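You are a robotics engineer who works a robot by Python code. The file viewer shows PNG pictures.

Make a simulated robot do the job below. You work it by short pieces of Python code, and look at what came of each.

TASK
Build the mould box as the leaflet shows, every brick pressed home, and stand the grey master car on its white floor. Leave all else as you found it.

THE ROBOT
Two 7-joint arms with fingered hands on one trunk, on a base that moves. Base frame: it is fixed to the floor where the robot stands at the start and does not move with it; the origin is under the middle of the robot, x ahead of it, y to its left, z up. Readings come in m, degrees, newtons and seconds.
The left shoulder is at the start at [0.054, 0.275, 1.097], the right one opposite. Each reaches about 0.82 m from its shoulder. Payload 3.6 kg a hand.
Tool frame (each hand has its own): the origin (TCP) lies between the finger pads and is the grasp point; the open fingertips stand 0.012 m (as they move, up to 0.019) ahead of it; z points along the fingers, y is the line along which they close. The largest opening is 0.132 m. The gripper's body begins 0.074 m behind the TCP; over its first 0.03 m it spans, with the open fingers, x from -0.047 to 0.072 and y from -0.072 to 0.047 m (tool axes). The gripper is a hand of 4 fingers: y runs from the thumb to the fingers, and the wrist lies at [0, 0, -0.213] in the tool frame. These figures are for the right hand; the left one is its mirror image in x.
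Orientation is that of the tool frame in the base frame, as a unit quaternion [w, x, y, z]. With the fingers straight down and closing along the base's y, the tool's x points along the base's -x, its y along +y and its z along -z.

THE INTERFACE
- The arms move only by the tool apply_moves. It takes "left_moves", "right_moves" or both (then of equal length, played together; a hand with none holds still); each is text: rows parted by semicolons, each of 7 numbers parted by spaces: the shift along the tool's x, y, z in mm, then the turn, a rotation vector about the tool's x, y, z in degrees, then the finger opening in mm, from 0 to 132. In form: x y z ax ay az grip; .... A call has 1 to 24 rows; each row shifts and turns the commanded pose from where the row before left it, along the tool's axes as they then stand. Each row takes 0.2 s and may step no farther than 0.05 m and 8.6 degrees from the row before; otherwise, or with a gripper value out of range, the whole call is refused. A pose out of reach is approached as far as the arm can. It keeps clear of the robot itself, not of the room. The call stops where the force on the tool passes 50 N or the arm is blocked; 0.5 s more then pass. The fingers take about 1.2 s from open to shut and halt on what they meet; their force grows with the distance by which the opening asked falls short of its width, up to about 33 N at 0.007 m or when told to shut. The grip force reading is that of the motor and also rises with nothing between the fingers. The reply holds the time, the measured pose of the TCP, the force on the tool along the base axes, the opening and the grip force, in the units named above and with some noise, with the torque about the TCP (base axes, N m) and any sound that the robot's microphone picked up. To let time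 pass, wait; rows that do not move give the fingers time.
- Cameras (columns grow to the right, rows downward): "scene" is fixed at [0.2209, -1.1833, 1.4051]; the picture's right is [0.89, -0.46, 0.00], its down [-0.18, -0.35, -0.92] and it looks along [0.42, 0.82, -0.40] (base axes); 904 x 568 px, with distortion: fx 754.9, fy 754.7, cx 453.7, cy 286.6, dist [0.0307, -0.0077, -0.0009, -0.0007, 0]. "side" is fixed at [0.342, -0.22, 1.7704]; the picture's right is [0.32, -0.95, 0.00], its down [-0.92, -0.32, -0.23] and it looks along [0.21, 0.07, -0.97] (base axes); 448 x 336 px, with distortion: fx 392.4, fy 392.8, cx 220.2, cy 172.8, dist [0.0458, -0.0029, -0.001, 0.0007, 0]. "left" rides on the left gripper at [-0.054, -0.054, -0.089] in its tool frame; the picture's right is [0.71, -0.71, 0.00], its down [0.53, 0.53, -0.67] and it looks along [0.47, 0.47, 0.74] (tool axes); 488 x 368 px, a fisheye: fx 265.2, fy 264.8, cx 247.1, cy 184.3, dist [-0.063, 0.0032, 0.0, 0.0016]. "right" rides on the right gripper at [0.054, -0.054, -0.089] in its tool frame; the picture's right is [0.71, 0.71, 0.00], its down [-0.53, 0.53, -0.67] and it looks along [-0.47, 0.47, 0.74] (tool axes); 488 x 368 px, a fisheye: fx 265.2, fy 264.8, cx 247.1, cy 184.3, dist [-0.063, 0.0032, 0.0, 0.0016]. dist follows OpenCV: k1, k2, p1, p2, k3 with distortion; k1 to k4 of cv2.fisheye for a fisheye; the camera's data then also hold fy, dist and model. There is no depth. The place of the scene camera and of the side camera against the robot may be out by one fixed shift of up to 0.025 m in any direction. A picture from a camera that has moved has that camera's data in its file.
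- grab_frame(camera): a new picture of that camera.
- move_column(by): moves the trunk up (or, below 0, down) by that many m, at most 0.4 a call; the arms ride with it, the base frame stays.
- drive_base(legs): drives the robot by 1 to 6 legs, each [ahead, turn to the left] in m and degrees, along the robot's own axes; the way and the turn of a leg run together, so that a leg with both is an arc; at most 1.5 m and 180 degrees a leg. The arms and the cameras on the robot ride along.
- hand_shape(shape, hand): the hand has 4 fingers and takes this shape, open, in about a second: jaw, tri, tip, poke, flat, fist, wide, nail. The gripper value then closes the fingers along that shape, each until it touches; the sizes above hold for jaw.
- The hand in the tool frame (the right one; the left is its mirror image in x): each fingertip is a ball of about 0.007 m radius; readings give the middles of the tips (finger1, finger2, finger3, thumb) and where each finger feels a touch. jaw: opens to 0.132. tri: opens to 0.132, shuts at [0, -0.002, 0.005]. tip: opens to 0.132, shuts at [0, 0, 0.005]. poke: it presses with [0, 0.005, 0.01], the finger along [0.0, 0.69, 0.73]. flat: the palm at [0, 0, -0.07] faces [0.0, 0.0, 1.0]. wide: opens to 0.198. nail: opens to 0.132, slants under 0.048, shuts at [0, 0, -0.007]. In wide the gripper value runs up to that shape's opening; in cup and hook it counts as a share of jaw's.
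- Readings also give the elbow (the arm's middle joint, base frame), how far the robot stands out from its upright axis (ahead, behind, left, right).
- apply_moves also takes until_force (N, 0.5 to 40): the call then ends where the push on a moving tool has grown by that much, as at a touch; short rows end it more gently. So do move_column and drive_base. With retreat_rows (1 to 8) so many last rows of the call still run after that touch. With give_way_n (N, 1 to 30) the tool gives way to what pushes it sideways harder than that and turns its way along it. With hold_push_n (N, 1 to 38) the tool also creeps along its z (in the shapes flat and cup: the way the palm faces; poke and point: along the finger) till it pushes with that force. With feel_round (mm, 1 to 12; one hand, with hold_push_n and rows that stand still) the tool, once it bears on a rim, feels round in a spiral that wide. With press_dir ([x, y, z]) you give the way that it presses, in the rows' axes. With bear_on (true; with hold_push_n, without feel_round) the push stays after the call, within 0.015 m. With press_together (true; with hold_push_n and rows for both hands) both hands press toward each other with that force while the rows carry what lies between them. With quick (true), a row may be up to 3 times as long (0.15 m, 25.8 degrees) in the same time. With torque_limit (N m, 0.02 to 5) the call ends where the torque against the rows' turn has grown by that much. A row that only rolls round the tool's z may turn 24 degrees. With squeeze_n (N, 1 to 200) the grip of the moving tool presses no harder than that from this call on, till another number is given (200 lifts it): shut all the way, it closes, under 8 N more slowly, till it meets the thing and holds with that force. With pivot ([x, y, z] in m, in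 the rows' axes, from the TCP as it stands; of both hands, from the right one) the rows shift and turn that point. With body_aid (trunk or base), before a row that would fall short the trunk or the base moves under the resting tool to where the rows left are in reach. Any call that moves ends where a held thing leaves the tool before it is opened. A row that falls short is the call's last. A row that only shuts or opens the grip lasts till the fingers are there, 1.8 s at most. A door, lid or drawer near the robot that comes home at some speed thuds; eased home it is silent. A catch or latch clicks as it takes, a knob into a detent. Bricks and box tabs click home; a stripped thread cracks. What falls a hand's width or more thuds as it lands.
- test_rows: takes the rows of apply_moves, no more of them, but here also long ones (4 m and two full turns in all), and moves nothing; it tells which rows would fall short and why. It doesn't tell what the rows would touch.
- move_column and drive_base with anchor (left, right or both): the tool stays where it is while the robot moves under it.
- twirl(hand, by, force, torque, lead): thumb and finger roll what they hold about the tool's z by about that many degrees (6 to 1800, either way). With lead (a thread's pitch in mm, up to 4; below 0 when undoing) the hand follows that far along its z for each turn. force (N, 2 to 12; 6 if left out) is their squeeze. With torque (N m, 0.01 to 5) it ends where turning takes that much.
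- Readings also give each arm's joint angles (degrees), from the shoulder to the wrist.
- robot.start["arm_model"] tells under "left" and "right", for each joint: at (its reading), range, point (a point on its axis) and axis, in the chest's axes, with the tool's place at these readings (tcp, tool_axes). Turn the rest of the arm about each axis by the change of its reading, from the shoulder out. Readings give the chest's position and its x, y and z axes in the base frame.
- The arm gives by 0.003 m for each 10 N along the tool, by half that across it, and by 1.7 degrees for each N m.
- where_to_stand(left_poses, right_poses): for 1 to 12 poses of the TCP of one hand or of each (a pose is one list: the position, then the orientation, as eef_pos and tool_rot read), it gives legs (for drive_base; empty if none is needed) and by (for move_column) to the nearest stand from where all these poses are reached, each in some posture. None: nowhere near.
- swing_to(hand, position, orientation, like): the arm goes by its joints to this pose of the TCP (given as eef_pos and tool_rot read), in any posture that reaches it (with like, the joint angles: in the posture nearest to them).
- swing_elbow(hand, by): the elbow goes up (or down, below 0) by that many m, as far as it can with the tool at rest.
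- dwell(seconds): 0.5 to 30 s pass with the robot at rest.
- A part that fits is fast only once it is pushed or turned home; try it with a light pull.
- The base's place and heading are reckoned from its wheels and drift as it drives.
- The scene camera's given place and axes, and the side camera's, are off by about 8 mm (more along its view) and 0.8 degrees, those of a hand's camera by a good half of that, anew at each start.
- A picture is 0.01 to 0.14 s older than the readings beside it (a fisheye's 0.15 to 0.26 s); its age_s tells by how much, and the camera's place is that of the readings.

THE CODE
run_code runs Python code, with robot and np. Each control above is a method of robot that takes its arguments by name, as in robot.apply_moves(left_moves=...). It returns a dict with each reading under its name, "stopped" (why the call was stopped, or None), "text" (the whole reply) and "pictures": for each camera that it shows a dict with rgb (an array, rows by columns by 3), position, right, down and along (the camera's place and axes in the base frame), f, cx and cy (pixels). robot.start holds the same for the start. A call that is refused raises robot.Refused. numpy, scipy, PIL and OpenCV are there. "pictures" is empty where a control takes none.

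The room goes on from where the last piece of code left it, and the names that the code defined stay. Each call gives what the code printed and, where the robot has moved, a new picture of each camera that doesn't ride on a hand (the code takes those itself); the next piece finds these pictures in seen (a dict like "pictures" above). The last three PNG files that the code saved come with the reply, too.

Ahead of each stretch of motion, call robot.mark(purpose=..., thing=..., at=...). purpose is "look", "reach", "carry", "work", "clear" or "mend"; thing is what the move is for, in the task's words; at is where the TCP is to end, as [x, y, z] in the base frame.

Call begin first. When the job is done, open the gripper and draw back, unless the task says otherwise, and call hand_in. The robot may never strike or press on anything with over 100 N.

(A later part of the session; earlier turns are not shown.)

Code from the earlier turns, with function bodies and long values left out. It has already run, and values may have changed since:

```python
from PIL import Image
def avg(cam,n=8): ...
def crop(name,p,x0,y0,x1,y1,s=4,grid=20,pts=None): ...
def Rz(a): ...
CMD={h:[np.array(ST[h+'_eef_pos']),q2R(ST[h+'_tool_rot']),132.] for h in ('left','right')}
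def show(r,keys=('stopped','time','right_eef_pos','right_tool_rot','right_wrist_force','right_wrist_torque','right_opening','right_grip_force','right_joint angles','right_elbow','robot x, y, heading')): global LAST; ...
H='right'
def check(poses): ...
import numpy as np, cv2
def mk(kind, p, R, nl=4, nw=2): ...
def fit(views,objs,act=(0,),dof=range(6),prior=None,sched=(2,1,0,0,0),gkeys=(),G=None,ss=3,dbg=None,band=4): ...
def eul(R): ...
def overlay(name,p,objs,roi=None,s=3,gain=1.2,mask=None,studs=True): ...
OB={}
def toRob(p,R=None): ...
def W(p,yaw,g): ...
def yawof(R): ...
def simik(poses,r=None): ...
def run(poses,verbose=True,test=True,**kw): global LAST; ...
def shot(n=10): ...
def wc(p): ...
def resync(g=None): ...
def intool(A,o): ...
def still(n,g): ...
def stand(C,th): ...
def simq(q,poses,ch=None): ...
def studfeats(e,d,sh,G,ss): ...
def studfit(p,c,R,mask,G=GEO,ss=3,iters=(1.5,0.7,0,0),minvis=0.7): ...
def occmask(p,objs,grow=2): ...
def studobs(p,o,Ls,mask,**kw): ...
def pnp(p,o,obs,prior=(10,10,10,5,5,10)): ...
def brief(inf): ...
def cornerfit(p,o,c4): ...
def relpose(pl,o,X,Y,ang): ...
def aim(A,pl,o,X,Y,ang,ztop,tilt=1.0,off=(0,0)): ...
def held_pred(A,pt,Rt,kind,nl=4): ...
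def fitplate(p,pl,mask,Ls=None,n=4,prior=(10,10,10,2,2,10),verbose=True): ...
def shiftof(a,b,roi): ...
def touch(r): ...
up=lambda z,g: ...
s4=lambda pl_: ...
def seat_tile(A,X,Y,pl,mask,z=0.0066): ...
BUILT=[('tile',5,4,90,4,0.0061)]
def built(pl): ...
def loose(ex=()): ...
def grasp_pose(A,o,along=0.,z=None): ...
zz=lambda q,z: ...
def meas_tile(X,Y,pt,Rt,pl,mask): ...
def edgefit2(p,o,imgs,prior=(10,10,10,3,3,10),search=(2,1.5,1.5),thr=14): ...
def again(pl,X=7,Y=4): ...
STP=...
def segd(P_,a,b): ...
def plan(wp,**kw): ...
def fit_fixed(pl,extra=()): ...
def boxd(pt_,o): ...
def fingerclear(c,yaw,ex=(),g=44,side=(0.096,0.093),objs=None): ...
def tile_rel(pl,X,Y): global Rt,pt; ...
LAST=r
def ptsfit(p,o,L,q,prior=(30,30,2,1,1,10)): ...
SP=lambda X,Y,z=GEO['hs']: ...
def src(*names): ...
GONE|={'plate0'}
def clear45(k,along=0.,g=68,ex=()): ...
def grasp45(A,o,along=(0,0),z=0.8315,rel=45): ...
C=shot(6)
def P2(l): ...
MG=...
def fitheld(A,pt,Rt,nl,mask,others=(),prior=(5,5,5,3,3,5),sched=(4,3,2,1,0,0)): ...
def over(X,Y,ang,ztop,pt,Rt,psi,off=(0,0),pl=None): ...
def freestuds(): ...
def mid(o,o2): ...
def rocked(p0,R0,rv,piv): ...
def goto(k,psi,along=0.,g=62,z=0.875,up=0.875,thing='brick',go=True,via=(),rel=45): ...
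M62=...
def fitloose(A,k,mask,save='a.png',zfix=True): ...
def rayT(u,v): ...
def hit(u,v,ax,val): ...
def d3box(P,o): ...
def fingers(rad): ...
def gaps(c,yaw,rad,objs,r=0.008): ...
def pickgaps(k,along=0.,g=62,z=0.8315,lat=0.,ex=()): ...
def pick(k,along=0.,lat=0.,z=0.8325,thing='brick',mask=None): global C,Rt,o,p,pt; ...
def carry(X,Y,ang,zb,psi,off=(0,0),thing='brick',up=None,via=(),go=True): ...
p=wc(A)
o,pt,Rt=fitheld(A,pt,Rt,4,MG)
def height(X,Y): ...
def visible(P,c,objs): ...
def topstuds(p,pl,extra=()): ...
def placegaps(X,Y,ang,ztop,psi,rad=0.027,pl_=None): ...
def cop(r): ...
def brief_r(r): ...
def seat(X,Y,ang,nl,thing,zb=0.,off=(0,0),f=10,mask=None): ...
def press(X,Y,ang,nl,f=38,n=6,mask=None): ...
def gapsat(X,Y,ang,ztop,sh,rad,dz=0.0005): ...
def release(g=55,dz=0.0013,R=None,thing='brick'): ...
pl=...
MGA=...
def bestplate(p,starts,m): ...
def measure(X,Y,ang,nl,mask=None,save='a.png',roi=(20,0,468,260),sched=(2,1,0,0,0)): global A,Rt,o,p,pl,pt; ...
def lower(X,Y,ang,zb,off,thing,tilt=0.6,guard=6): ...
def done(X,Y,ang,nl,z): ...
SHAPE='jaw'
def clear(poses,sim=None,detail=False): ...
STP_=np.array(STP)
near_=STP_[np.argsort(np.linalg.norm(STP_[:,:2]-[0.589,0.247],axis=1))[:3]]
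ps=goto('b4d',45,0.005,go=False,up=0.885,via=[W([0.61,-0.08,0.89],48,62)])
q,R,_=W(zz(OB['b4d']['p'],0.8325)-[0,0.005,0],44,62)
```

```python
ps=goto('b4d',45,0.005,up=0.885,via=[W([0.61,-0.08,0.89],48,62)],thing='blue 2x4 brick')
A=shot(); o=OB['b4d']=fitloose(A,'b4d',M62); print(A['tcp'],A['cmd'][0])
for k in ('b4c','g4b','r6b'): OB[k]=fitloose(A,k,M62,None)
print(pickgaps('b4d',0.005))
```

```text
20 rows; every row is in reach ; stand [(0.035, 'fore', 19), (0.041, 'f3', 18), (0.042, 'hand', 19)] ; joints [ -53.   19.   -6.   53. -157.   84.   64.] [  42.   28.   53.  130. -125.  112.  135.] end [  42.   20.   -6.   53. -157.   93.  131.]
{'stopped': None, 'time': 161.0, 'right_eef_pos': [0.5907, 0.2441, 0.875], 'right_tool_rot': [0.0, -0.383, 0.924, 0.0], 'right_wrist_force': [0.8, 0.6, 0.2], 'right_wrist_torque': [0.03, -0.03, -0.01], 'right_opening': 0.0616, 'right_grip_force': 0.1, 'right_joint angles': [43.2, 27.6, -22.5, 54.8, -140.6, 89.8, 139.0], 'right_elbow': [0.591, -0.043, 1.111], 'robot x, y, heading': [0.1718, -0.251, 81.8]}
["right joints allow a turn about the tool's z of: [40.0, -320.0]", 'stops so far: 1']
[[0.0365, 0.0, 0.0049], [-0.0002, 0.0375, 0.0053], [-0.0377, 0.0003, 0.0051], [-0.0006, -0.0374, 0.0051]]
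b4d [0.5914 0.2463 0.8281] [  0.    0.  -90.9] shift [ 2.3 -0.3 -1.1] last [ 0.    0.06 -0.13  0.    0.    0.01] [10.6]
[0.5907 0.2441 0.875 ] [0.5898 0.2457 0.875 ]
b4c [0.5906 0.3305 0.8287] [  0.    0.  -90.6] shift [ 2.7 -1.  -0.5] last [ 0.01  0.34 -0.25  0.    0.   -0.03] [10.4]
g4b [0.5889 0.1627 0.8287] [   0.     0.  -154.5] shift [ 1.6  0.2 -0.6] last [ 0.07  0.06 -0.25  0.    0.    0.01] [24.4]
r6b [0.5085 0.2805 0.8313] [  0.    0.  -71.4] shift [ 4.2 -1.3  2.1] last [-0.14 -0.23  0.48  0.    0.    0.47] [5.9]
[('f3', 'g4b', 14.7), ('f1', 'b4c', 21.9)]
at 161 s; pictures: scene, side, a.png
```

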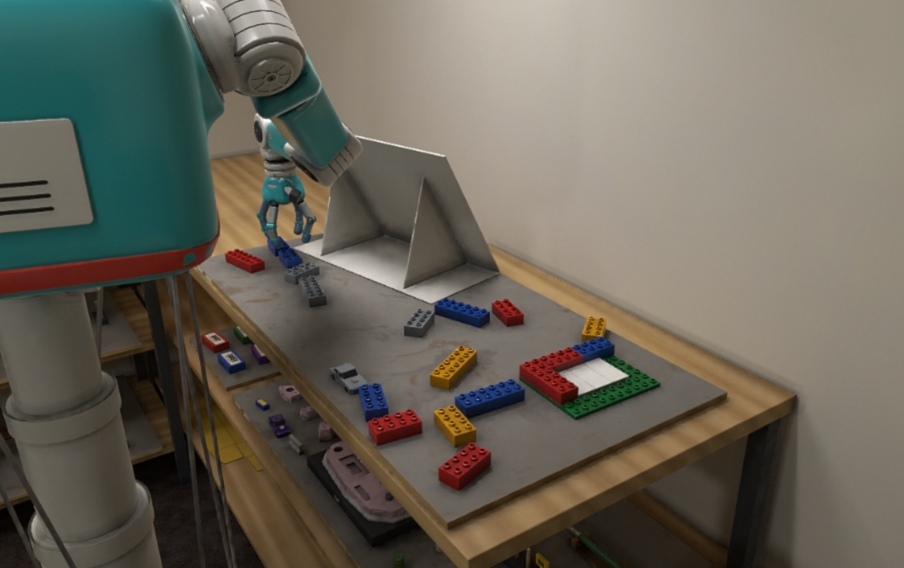

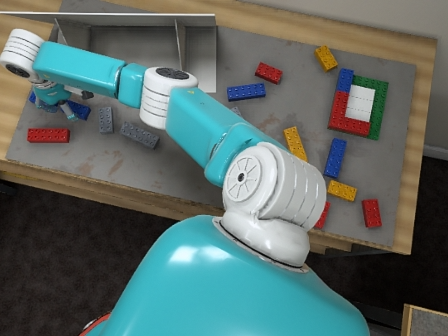

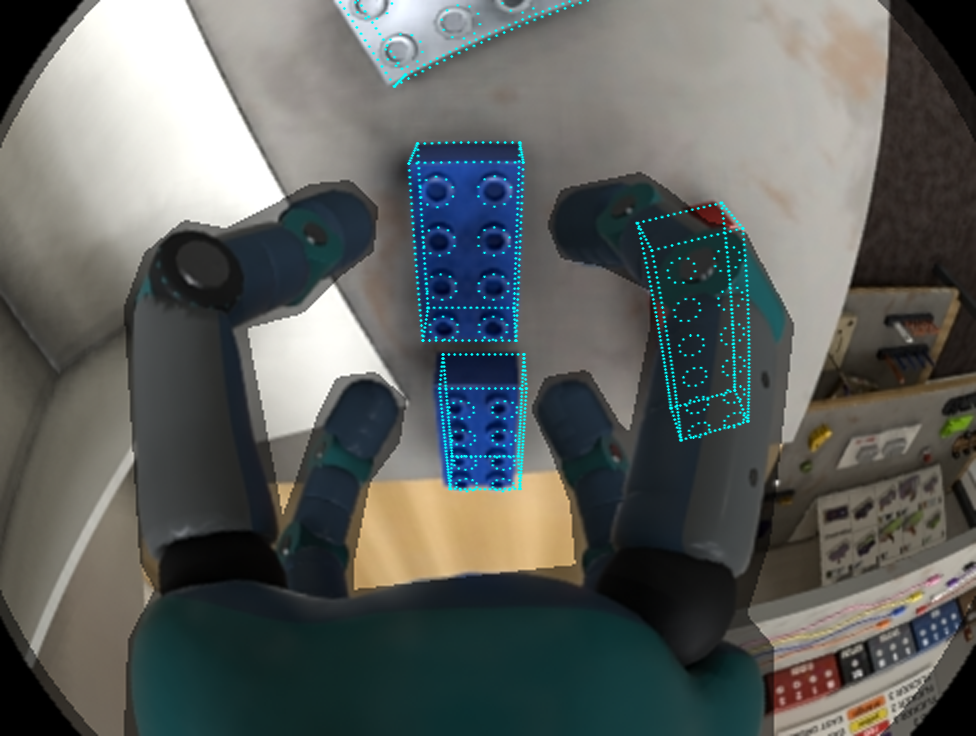

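```python
OB['r6b']=mk('brick',[0.5065,0.2814,0.8292],Rz(-71),6)
def pick(k,along=0.,lat=0.,z=0.8322,thing='brick',mask=None):
    global pt,Rt,o,C,p
    mask=MG if mask is None else mask
    o=OB[k]; q,R=grasp45(A,o,o['R'].apply([along,lat,0])[:2],z); p0,_,g=CMD[H]
    robot.mark(purpose='reach',thing=thing,at=list(map(float,q)))
    ps=[(zz(q,p0[2]-0.016),R,g),(zz(q,z+0.012),R,g),(zz(q,z+0.003),R,g),(q,R,g)]
    r=run(ps,verbose=False); print(r['stopped'],r['right_eef_pos'],r['right_wrist_force'],touch(r))
    if r['short'] or r['right_wrist_force'][2]>3: print('touched on the way down'); return False
    r=run(still(1,0),verbose=False); print(r['right_opening'],r['right_grip_force'],r['right_wrist_force'],r['right_fingertips'],touch(r))
    C=shot(8); p=wc(C); _,Rt=intool(C,o); ax=Rt.apply([1,0,0]); ax[2]=0; best=None
    for s in (0,0.002,-0.002):
        pt_=np.r_[(-ax*(along+s))[:2]+[-0.0002,0.0002],z-0.8307]; o_=held_pred(C,pt_,Rt,'brick',o['nl'])
        os_,inf=fit([(p,mask)],[o_],act=(0,),dof=(0,1,5),sched=(4,3,2,1,0))
        os_,inf=fit([(p,mask)],os_,act=(0,),prior=(3,3,3,1,1,3),sched=(1,0,0,0))
        if best is None or inf['err'][0]<best[1]['err'][0]-0.2: best=(os_[0],inf)
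        if np.abs(inf['last'][:3]).max()<0.1: break
    o=best[0]; pt,Rt=intool(C,o); print('held',np.round(pt*1e3,1),np.round(best[1]['last'],2),best[1]['err']); GONE.add(k)
    overlay('a.png',p,[o],roi=(100,60,380,240),s=3,mask=mask)
    return r['right_opening']>0.038 and r['right_grip_force']>25 and abs(pt[2]-0.001)<0.003
if pick('b4d',0.005,thing='blue 2x4 brick',mask=MGA):
    pl=OB['plate']; ps=carry(9,4,90,0.029,49,off=(0.0005,-0.0015),thing='blue 2x4 brick',up=0.885,via=[W([0.60,-0.03,0.89],47,0)])
    measure(9,4,90,4,mask=MGA,save='b.png')
```

```text
None [0.5926, 0.2441, 0.8303] [-0.6, -0.2, 0.3] []
0.0438 32.9 [-0.4, 0.7, 0.2] [[0.0272, -0.0003, 0.0043], [-0.0003, 0.0268, 0.0041], [-0.0272, 0.0001, 0.0045], [-0.0001, -0.0258, 0.0046]] ['right_touch: [[0.0258, -0.0032, 0.0054], [-0.0034, 0.0261, 0.0095], [-0.0253, 0.003, 0.0094], [0.0012, -0.0239, 0.0052]]']
held [-3.9  3.3  1.4] [-0.   -0.02  0.03 -0.02  0.05  0.01] [11.3]
23 rows; every row is in reach ; stand [(0.033, 'fore', 1), (0.035, 'f3', 0), (0.039, 'hand', 0)] ; joints [ -59.   26.  -24.   49. -141.   65.   62.] [ 43.  56.  34. 124. -98. 101. 151.] end [-53.  54.  32.  68. -98.  65.  62.] yaw 50.6
{'stopped': None, 'time': 168.4, 'right_eef_pos': [0.9141, -0.4216, 0.8676], 'right_tool_rot': [0.0, -0.429, 0.903, -0.002], 'right_wrist_force': [1.0, 0.0, 0.6], 'right_wrist_torque': [0.0, 0.0, -0.02], 'right_opening': 0.0438, 'right_grip_force': 33.6, 'right_joint angles': [-52.3, 52.8, 34.4, 68.2, -100.8, 67.2, 61.8], 'right_elbow': [0.6588, -0.4964, 1.1983], 'robot x, y, heading': [0.1718, -0.251, 81.8]}
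["right joints allow a turn about the tool's z of: [110.0, -230.0]", 'stops so far: 1']
[[0.0272, -0.0003, 0.0043], [-0.0003, 0.0268, 0.0041], [-0.0258, -0.0002, 0.0041], [0.0001, -0.0253, 0.0044]] ['right_touch: [[0.0259, -0.0028, 0.0066], [-0.0023, 0.0254, 0.0046], [-0.023, 0.0017, 0.0058], [0.0019, -0.0229, 0.0043]]']
plate [ 0.8405 -0.4272  0.8161] [-0.4  -0.02  4.3 ] n 32 med 0.2 | held [-4.6  4.4  0.3] err [17.0]
rel [-0.71 -1.82 48.86  0.23 -1.07  0.21] [-0.8  -2.2  49.63 -0.45 -0.83  0.29] 8 0.15
at 168 s; pictures: scene, side, a.png, b.png
```

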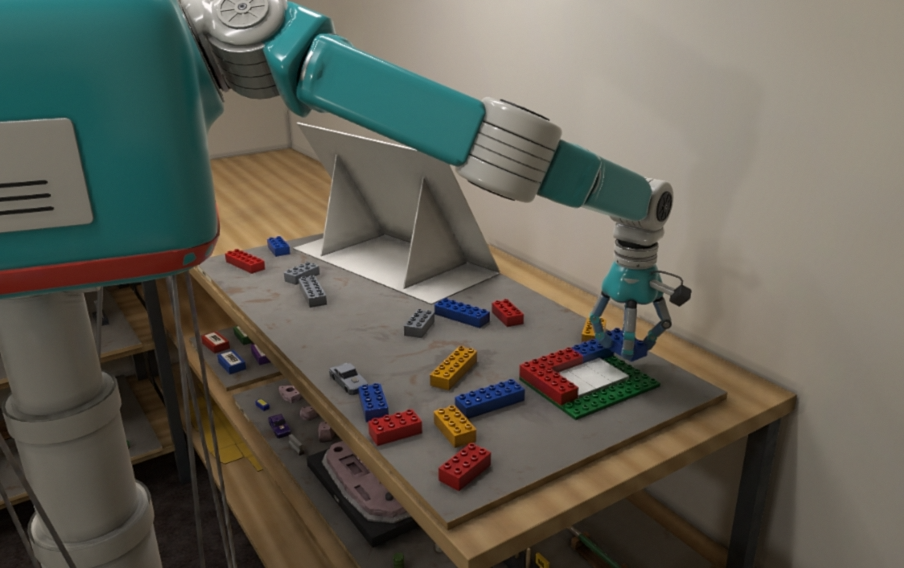

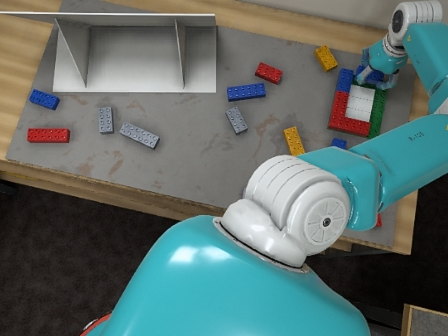

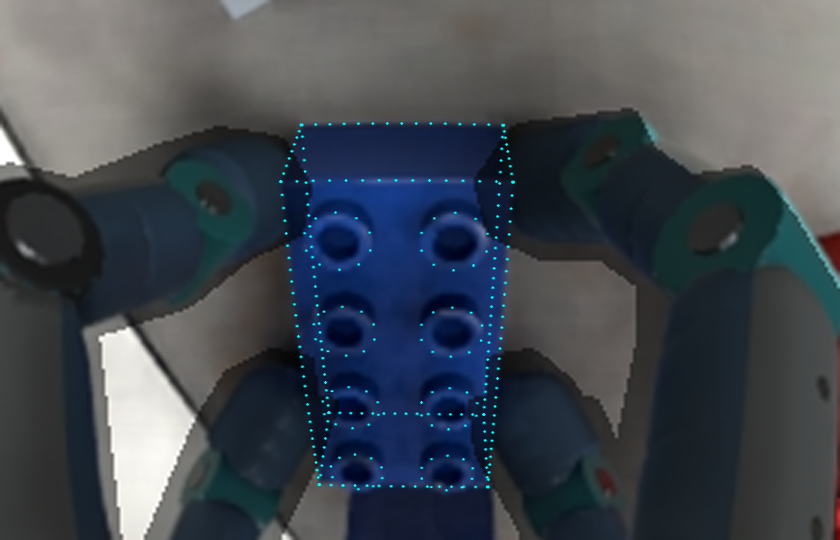

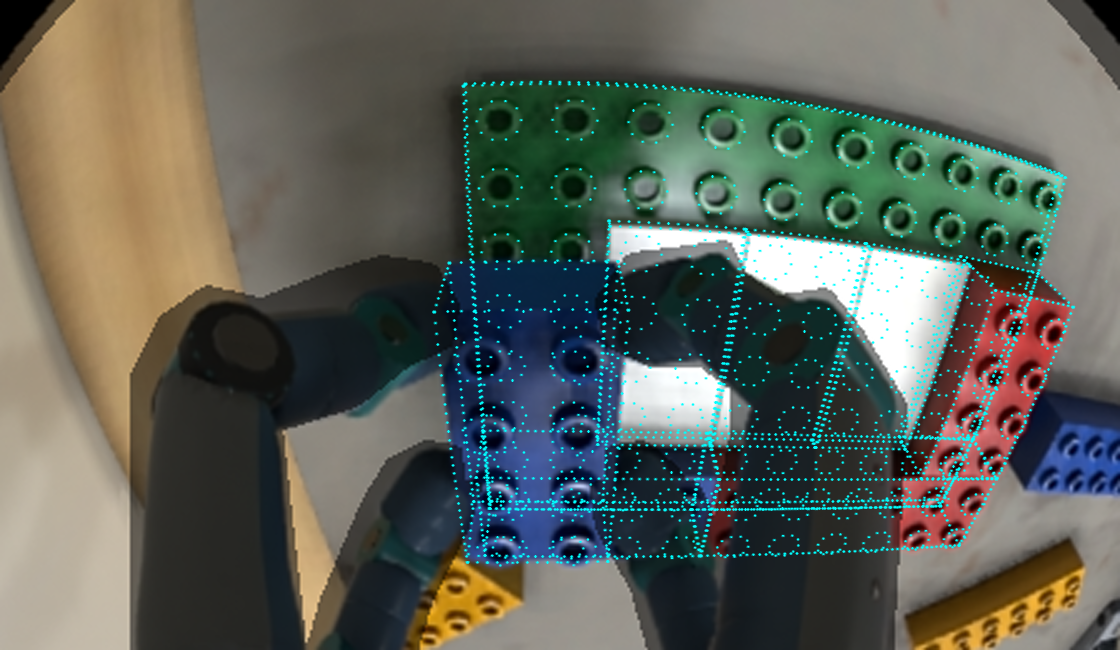

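```python
r=lower(9,4,90,0.0048,(0.0006,-0.0012),'blue 2x4 brick')
measure(9,4,90,4,mask=MGA)
```

```text
None [0.914, -0.4216, 0.8409] cmd [ 0.9151 -0.4204  0.8411] [-0.5, -1.2, 3.8] [0.03, 0.04, 0.01]
plate [ 0.8401 -0.4266  0.8175] [-0.29  0.19  4.41] n 36 med 0.22 | held [-4.3  4.1 -0.2] err [15.1]
rel [ 0.96 -1.1  23.69  0.22 -0.39 -0.2 ] [ 0.93 -0.85 23.78  0.03 -0.48 -0.3 ] 8 0.14
at 171 s; pictures: scene, side, a.png
```

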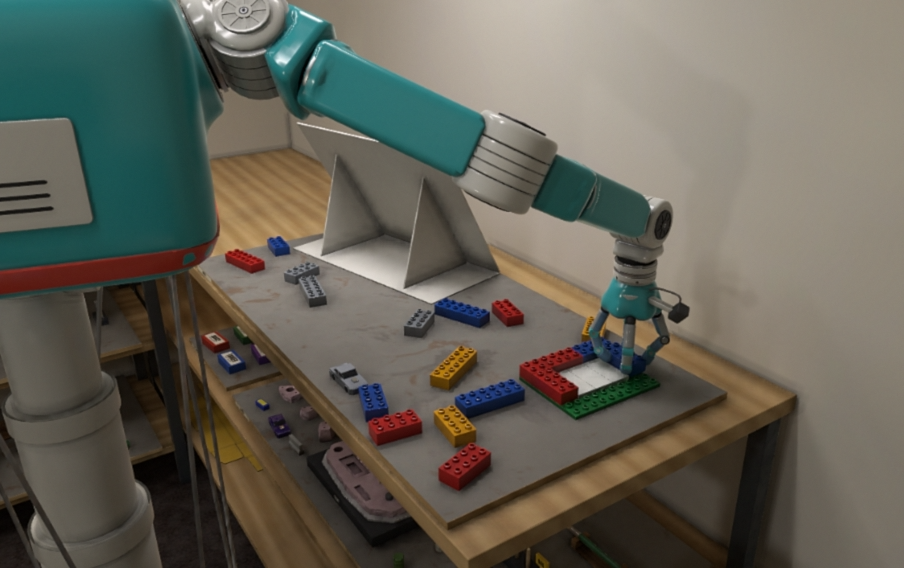

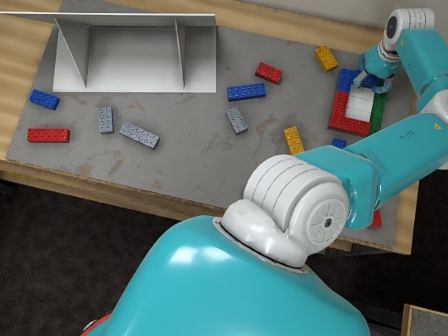

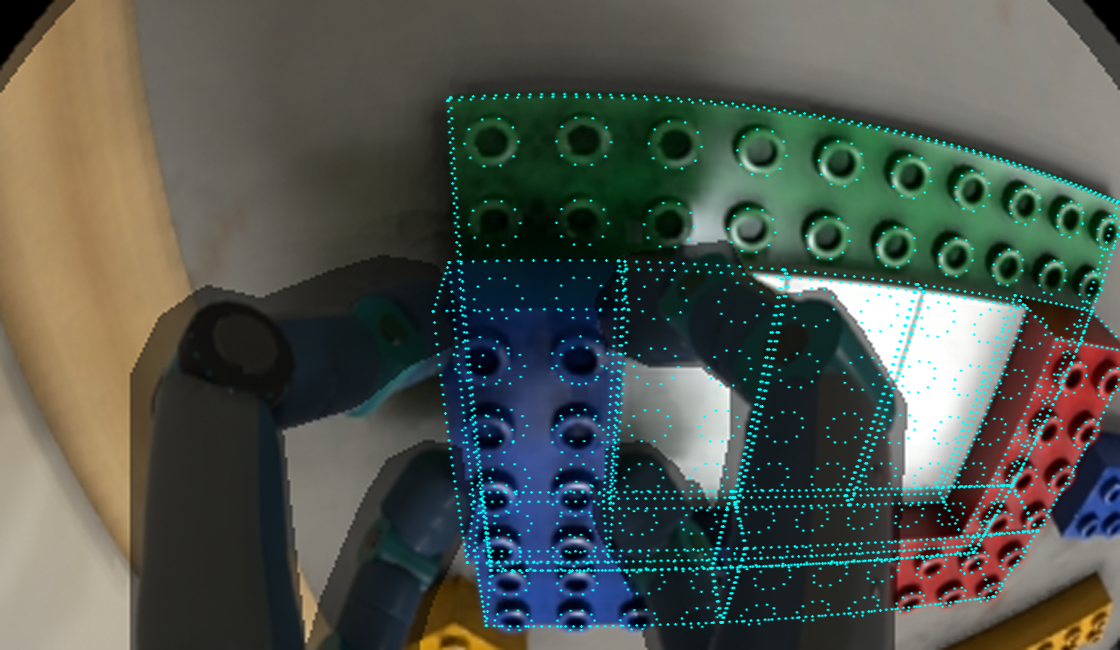

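```python
print(LAST['right_fingertips'],touch(LAST),LAST.get('right_mean force'),LAST['right_wrist_torque'],cop(LAST))
print(placegaps(9,4,90,0.0237,49))
S8=avg('scene',10); crop('c.png',S8,560,300,700,410,s=7,grid=20)
```

```text
[[0.0272, -0.0003, 0.0043], [-0.0003, 0.0268, 0.0041], [-0.0258, -0.0002, 0.0041], [0.0001, -0.0253, 0.0044]] ['right_touch: [[0.0265, -0.003, 0.0072], [-0.0011, 0.0247, 0.0059], [-0.0243, 0.0017, 0.0063], [0.0024, -0.0232, 0.0044]]'] None [0.03, 0.04, 0.01] [-8.2 13.4]
[('f1', 'B1', 4.7), ('f2', 'B1', 4.7), ('f3', 'B4', 9.2), ('th', 'B1', 29.5)]
at 171 s; pictures: c.png
```

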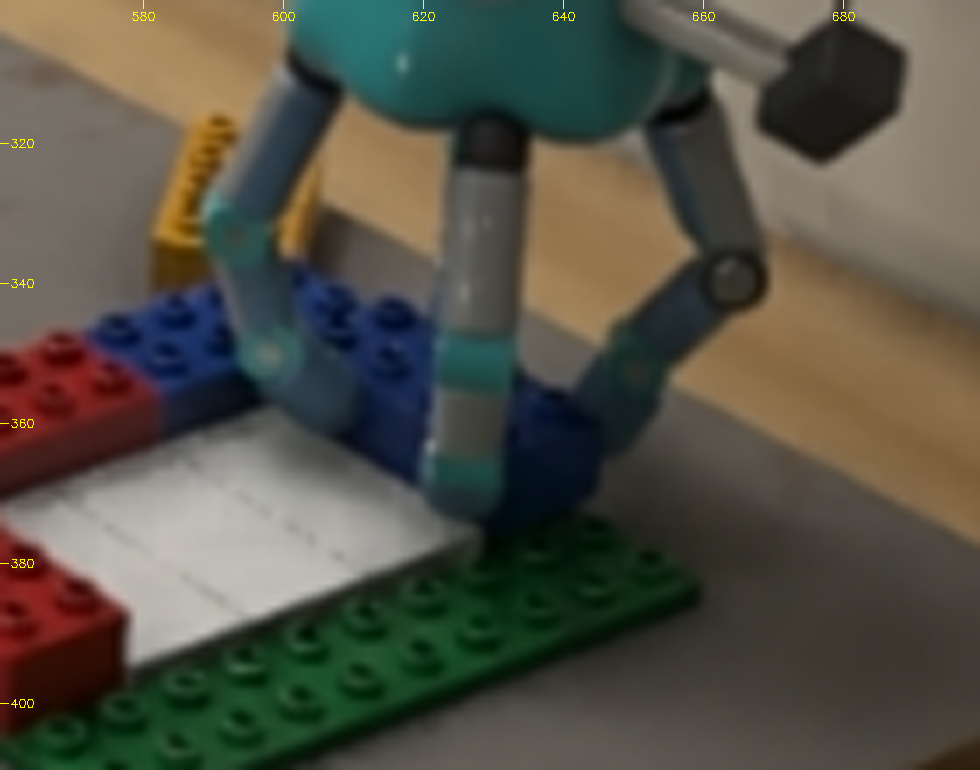

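```python
def seat(X,Y,ang,nl,thing,zb=0.,off=(0,0),f=10,mask=None,h=0.0046):
    q,R=aim(A,pl,o,X,Y,ang,0.0192+zb+h,tilt=0.3,off=off)
    robot.mark(purpose='work',thing=thing,at=list(map(float,q-[0,0,h])))
    if np.linalg.norm((q-CMD[H][0])[:2])>0.0009: r=run([(q,R,0)],verbose=False); print('slid',r['right_wrist_force'])
    r=run([(q,R,0)]*2,hold_push_n=3,verbose=False); resync(0)
    r=run(still(3,0),hold_push_n=f,verbose=False); resync(0); brief_r(r)
    measure(X,Y,ang,nl,mask)
seat(9,4,90,4,'blue 2x4 brick',mask=MGA,h=0.0055)
```

```text
slid [0.8, -0.9, 0.2]
None t 173.7 [0.9144, -0.4212, 0.8396] cmd [ 0.9131 -0.4204  0.836 ] F [-1.5, -2.0, 9.3] T [0.06, 0.06, 0.0] cop [-5.6 11.4] brick at [-0.4  6. ] []
plate [ 0.8396 -0.4267  0.8171] [-0.24  0.24  4.28] n 36 med 0.19 | held [-4.4  4.1 -0.2] err [14.7]
rel [-0.06 -0.32 22.51  0.29 -0.53  0.15] [-0.1  -0.11 22.62  0.14 -0.37  0.09] 8 0.14
at 174 s; pictures: scene, side, a.png
```

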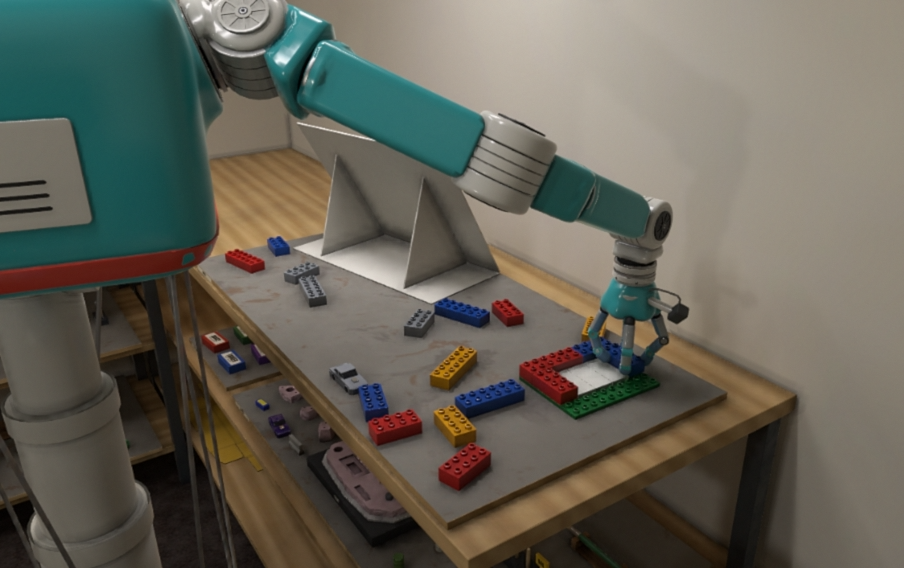

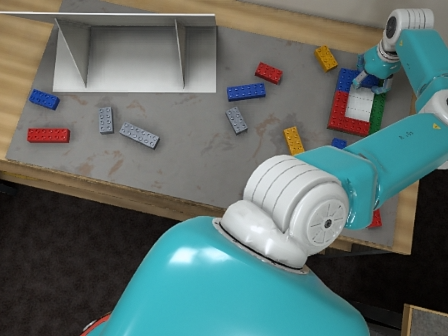

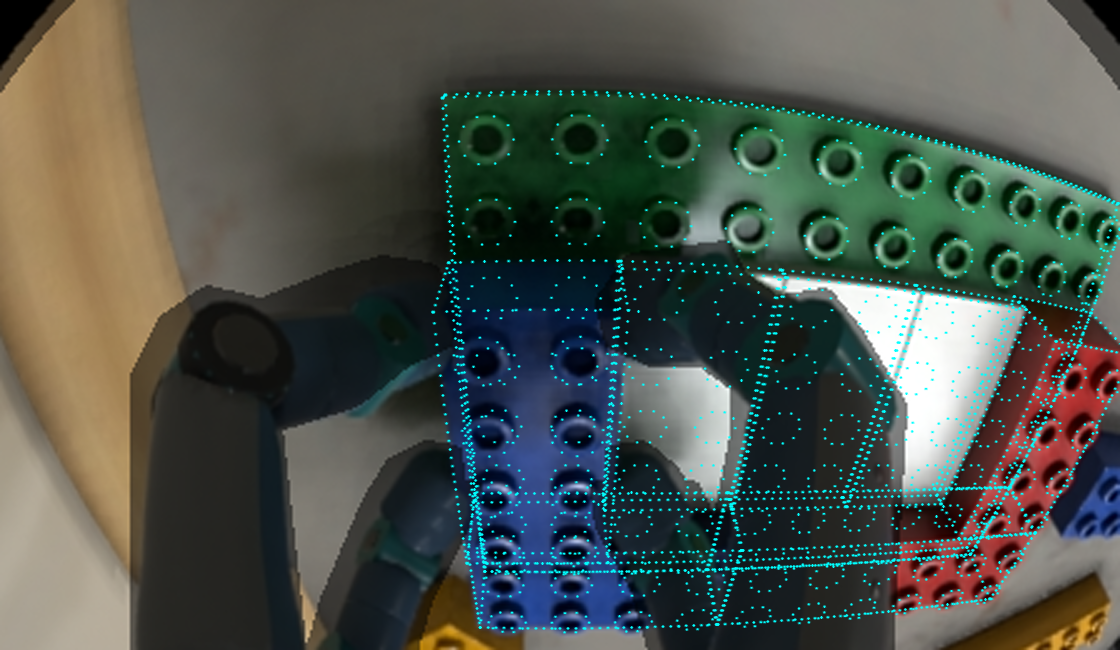

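```python
ok=press(9,4,90,4,f=35,mask=MGA)
```

```text
None t 175.1 [0.9136, -0.4205, 0.8347] cmd [ 0.9129 -0.4204  0.8202] F [-4.2, -2.7, 35.1] T [-0.04, 0.33, -0.05] cop [-10.3   0.2] brick at [-0.4  6. ] ['heard: click']
[[0.0272, -0.0003, 0.0043], [-0.0003, 0.0268, 0.0041], [-0.0258, 0.0002, 0.003], [0.0001, -0.0253, 0.0044]] ['right_touch: [[0.0265, -0.0036, 0.0084], [-0.0023, 0.0254, 0.0065], [-0.0244, 0.0022, 0.0074], [0.003, -0.0227, 0.0037]]']
plate [ 0.8399 -0.4283  0.8174] [-0.32  0.23  4.27] n 38 med 0.19 | held [-4.2  4.1 -0.8] err [15.1]
rel [ 0.06 -0.33 19.21  0.02 -0.12  0.1 ] [-0.02 -0.09 19.26  0.01 -0.06  0.04] 8 0.1
at 175 s; pictures: scene, side, a.png
```

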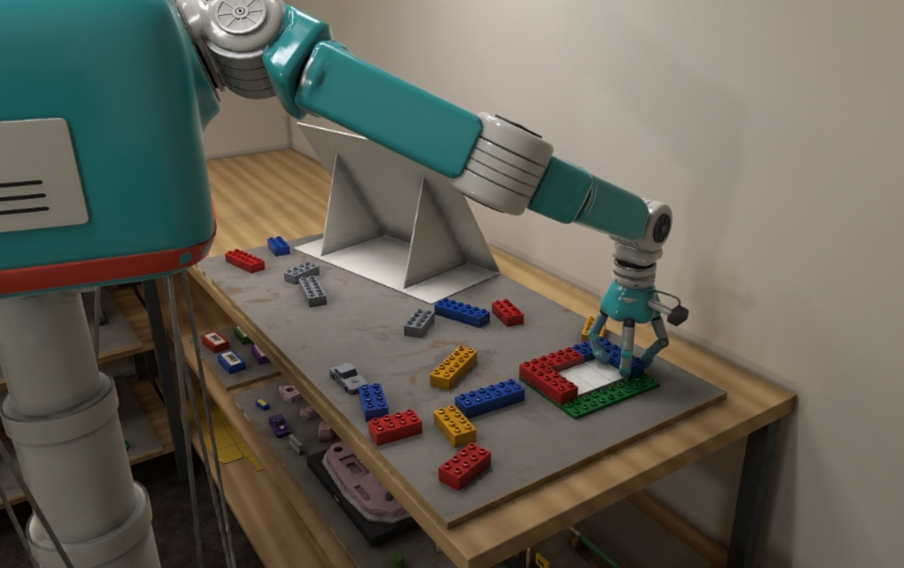

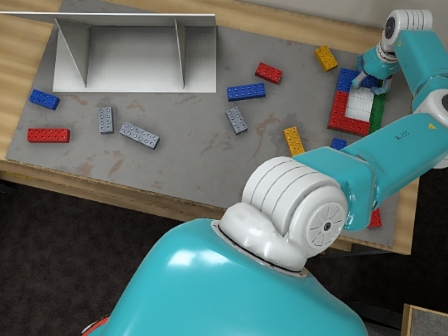

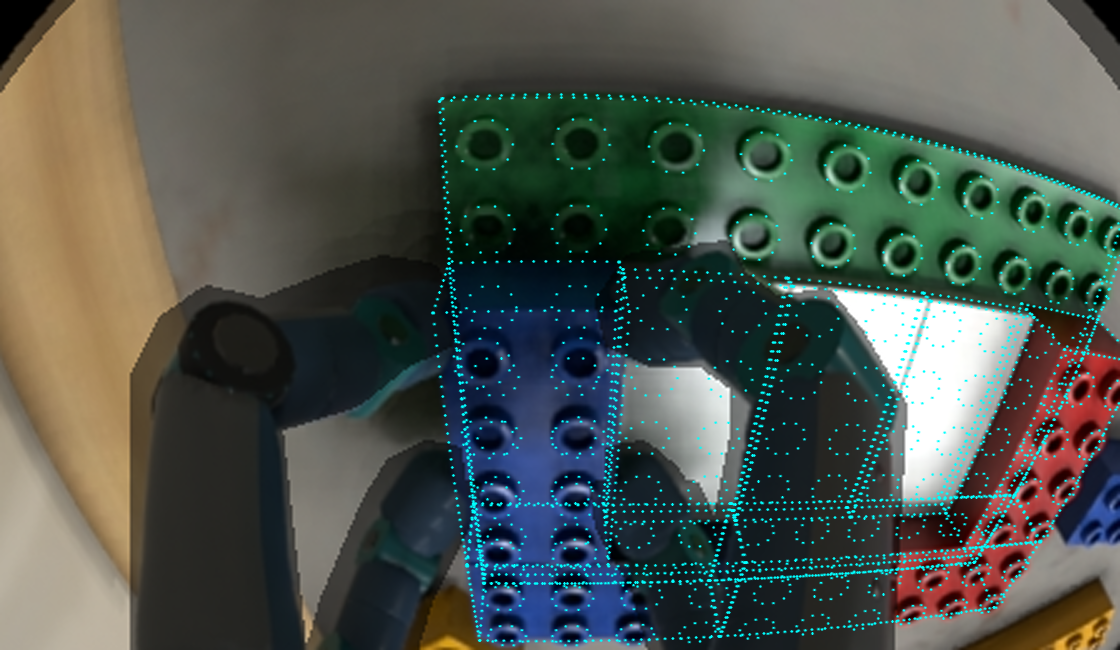

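```python
done(9,4,90,4,0.0192)
r=release(thing='blue 2x4 brick')
o_=OB['r4d']; print({a:(b[0],float(b[1])) for a,b in fingerclear(o_['p']+o_['R'].apply([-0.012,0,0]),23,ex=('r4d','plate'),g=50).items()})
ps=goto('r4d',23,-0.012,rel=0,go=False,z=0.885,up=0.885)
q,R,_=W(zz(o_['p']+o_['R'].apply([-0.012,0,0]),0.8322),23,50); print(check(ps+[(q,R,50)]), np.round(simik(ps+[(q,R,62)])[-1][0]))
```

```text
released None [0.9131, -0.4201, 0.8364] [0.7, 0.4, 1.2] 0.0534 [[0.0326, 0.0, 0.0037], [-0.0003, 0.0313, 0.0035], [-0.0313, -0.0003, 0.004], [0.0002, -0.0314, 0.0042]] ['right_touch: [[0.0309, -0.0038, 0.0112], [-0.0022, 0.0309, 0.0111], -, -]'] []
{'f1': ('y4b', 113.0), 'f3': ('y4b', 47.7), 'f1b': ('y4b', 102.0), 'f3b': ('y4b', 38.3), 'f2': ('y4b', 12.8), 'th': ('y4b', 68.4)}
11 rows; right hand would fall short: row 10, 11 (row 10: the arm would meet the robot's body; short by 0.02 m and 2.0 degrees; another posture of the arm reaches the last pose; with body_aid the robot looks for a place from which the rows are in reach) ; stand [(0.329, 'fore', 0), (0.337, 'hand', 1), (0.35, 'f2', 1)] ; joints [ -63.  -15.   32.   65. -130.   66.   61.] [ -50.   54.   63.  122. -100.   87.   78.] end [ -63.  -15.   63.  122. -130.   87.   70.]
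right hand would fall short: row 10, 11, 12 (row 10: the arm would meet the robot's body; short by 0.02 m and 2.0 degrees; another posture of the arm reaches the last pose; with body_aid the robot looks for a place from which the rows are in reach) [ -59.  -16.   60.  114. -135.   81.   67.]
at 176 s; pictures: scene, side
```

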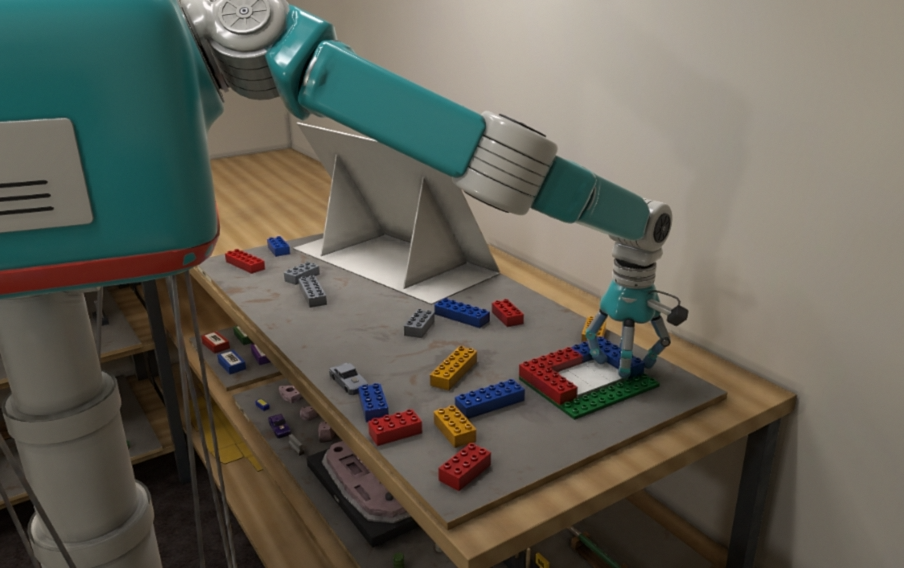

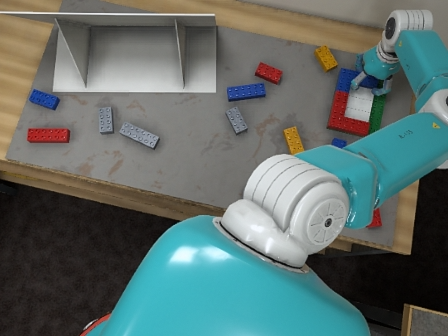

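```python
def others(k): return {n:dict(q,p=zz(q['p'],0.8307)) for n,q in OB.items() if n not in GONE and n not in (k,'plate')}
o_=OB['r4b']
for al in (0.012,-0.012):
    for g in (44,48):
        c=zz(o_['p']+o_['R'].apply([al,0,0]),0.8322); print(al,g,[t for t in gaps(c,83.5,g/2000+.007,others('r4b')) if t[0] in('th','f2')])
print({a:(b[0],float(b[1])) for a,b in fingerclear(o_['p']+o_['R'].apply([0.012,0,0]),83.5,ex=('r4b','plate'),g=50).items()})
ps=goto('r4b',83,0.012,rel=0,go=False,z=0.885,up=0.885,g=55)
for n in ('M80','MQ','MT','MN','MH','MP'): print(n,globals()[n].mean())
Image.fromarray(np.vstack([np.hstack([globals()[n] for n in ns]) for ns in (('M80','MQ','MT'),('MN','MH','MP'))]).astype(np.uint8)*255).save('a.png')
```

```text
0.012 44 [('f2', 'b6a', 1.3), ('th', 'b6a', 55.1)]
0.012 48 [('f2', 'b6a', 0.5), ('th', 'b6a', 57.0)]
-0.012 44 [('f2', 'b6a', -2.4), ('th', 'b6a', 55.0)]
-0.012 48 [('f2', 'b6a', -3.5), ('th', 'b6a', 57.0)]
{'f1': ('y4a', 64.7), 'f3': ('b6a', 63.0), 'f1b': ('y4a', 69.5), 'f3b': ('b6a', 56.4), 'f2': ('b6a', 1.6), 'th': ('b6a', 57.0)}
9 rows; every row is in reach ; stand [(0.091, 'fore', 8), (0.097, 'hand', 8), (0.1, 'f3', 8)] ; joints [ -54.   53.   17.   65. -109.   67.   61.] [ -37.   65.   34.   93. -100.   72.   71.] end [ -37.   65.   17.   93. -109.   72.   71.]
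M80 0.3654835620099786
MQ 0.370467302209551
MT 0.37241068246614395
MN 0.39450619208838206
MH 0.402346534212402
MP 0.4151093638631504
at 176 s; pictures: scene, side, a.png
```

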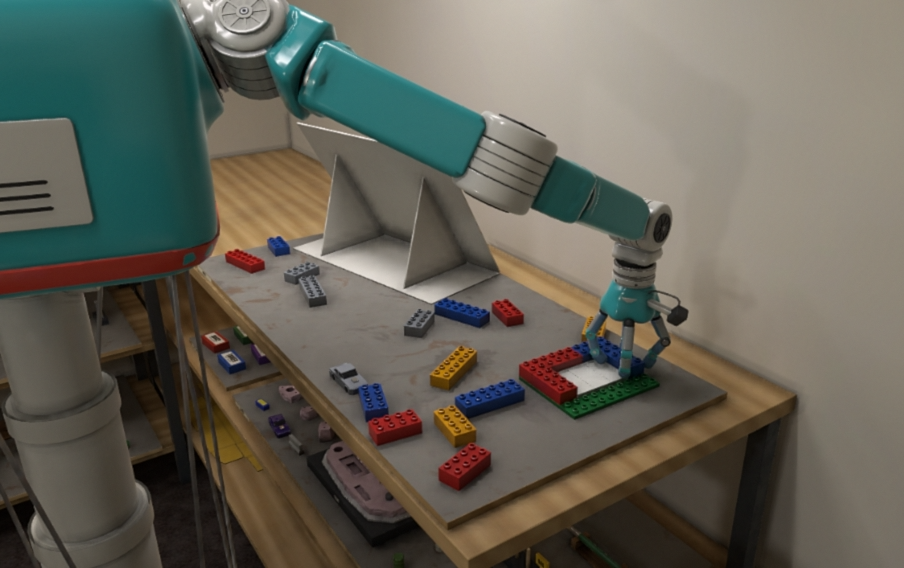

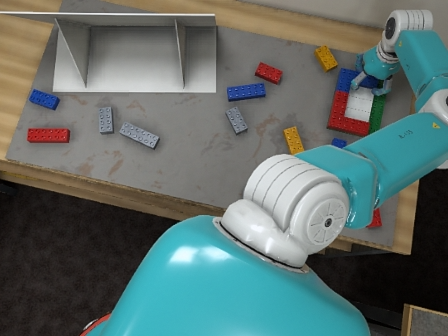

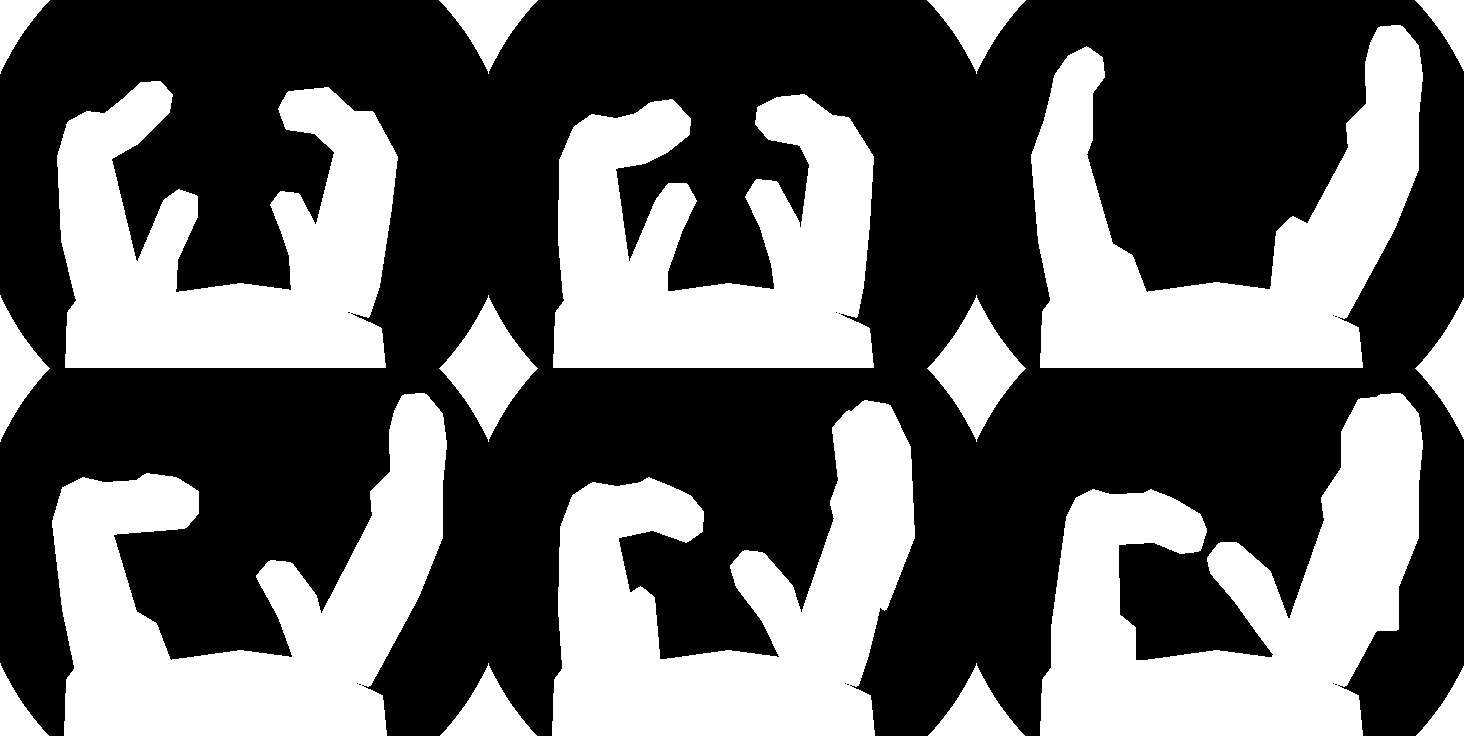

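```python
ps=goto('r4b',83,0.012,rel=0,z=0.885,up=0.885,g=62,thing='red 2x4 brick')
A0=shot()
r=robot.hand_shape(shape='tip',hand='right'); show(r); SHAPE='tip'; CMD[H][2]=132
A=A0
o=OB['r4b']=fitloose(A,'r4b',M62); OB['b6a']=fitloose(A,'b6a',M62,None)
for lat in (0,0.002):
    c=zz(o['p']+o['R'].apply([0.012,lat,0]),0.8322); print([t for t in gaps(c,eul(o['R'])[2]+180,0.030,others('r4b')) if t[0] in('th','f2')])
```

```text
9 rows; every row is in reach ; stand [(0.091, 'fore', 8), (0.097, 'hand', 8), (0.1, 'f3', 8)] ; joints [ -54.   53.   17.   65. -109.   67.   61.] [ -37.   65.   34.   93. -100.   72.   71.] end [ -37.   65.   17.   93. -109.   72.   71.]
{'stopped': None, 'time': 178.7, 'right_eef_pos': [0.8508, -0.1896, 0.8836], 'right_tool_rot': [-0.002, -0.67, 0.742, -0.003], 'right_wrist_force': [0.2, -0.6, -0.1], 'right_wrist_torque': [0.01, 0.05, 0.01], 'right_opening': 0.0607, 'right_grip_force': 0.1, 'right_joint angles': [-37.5, 65.2, 17.4, 93.2, -108.9, 71.9, 71.7], 'right_elbow': [0.713, -0.4184, 1.1999], 'robot x, y, heading': [0.1718, -0.251, 81.8]}
["right joints allow a turn about the tool's z of: [140.0, -240.0]", 'stops so far: 1']
[[0.0366, 0.0004, 0.0052], [0.0, 0.0369, 0.0049], [-0.037, 0.0003, 0.005], [-0.0001, -0.0365, 0.0057]]
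{'stopped': None, 'time': 179.6, 'right_eef_pos': [0.8504, -0.1896, 0.884], 'right_tool_rot': [-0.001, -0.67, 0.742, -0.002], 'right_wrist_force': [0.8, 0.3, 0.2], 'right_wrist_torque': [0.0, 0.0, 0.01], 'right_opening': 0.1301, 'right_grip_force': 0.0, 'right_joint angles': [-37.6, 65.1, 17.5, 93.3, -108.9, 71.9, 71.8], 'right_elbow': [0.7163, -0.4231, 1.1969], 'robot x, y, heading': [0.1718, -0.2509, 81.8]}
['stops so far: 1']
r4b [ 0.8468 -0.185   0.829 ] [  0.    0.  -96.8] shift [ 1.3 -1.  -0.3] last [ 0.01 -0.01  0.05  0.    0.    0.01] [20.6]
b6a [ 0.7781 -0.1461  0.8296] [  0.    0.  -63.5] shift [ 1.  -1.5  0.3] last [ 0.02 -0.01  0.03  0.    0.   -0.  ] [14.0]
[('f2', 'b6a', 0.4), ('th', 'b6a', 56.3)]
[('f2', 'b6a', 1.4), ('th', 'b6a', 58.3)]
at 180 s; pictures: scene, side, a.png
```

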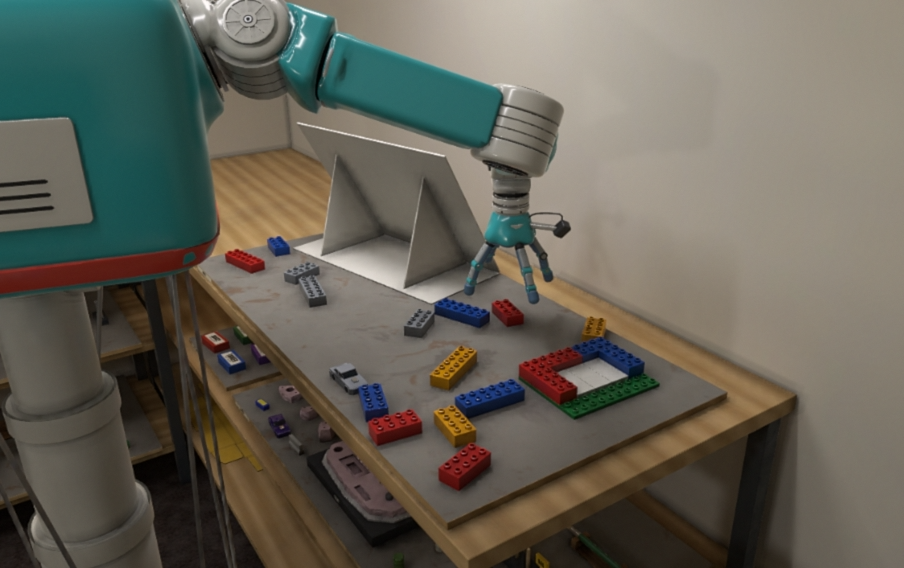

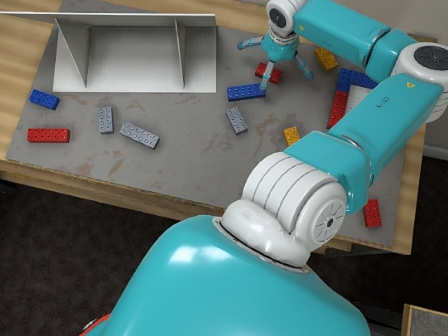

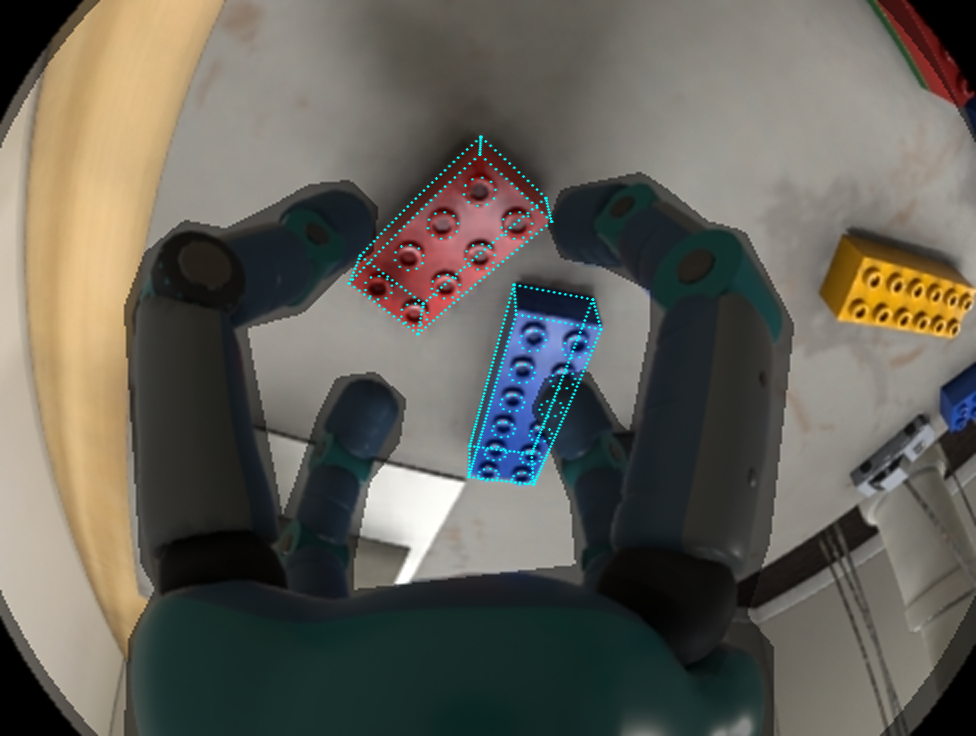

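```python
q,R=grasp45(A,o,o['R'].apply([0.0125,0.002,0])[:2],0.8322,rel=0); print(q,yawof(R))
robot.mark(purpose='reach',thing='red 2x4 brick',at=list(map(float,q)))
r=run([(zz(q,0.878),R,95),(zz(q,0.870),R,65),(zz(q,0.862),R,48),(zz(q,0.855),R,44),(zz(q,0.851),R,44)],verbose=False); print(r['right_eef_pos'],r['right_opening'],r['right_fingertips'])
if 0.040<r['right_opening']<0.049:
    r=run([(zz(q,0.841),R,44),(q,R,44)],until_force=3,verbose=False); print(r['stopped'],r['right_eef_pos'],r['right_wrist_force'],touch(r))
    if not r['short']:
        r=run(still(1,0),verbose=False); print(r['right_opening'],r['right_grip_force'],r['right_wrist_force'],r['right_fingertips'],touch(r))
C=shot(8); crop('a.png',C,0,0,488,368,s=2,grid=50)
```

```text
[ 0.8543 -0.1908  0.8322] 83.98455976861425
[0.8542, -0.1903, 0.8497] 0.0548 [[0.0958, 0.0009, -0.0102], [0.0003, 0.0314, 0.0052], [-0.0961, 0.0, -0.0081], [-0.0002, -0.038, 0.0051]]
at 181 s; pictures: scene, side, a.png
```

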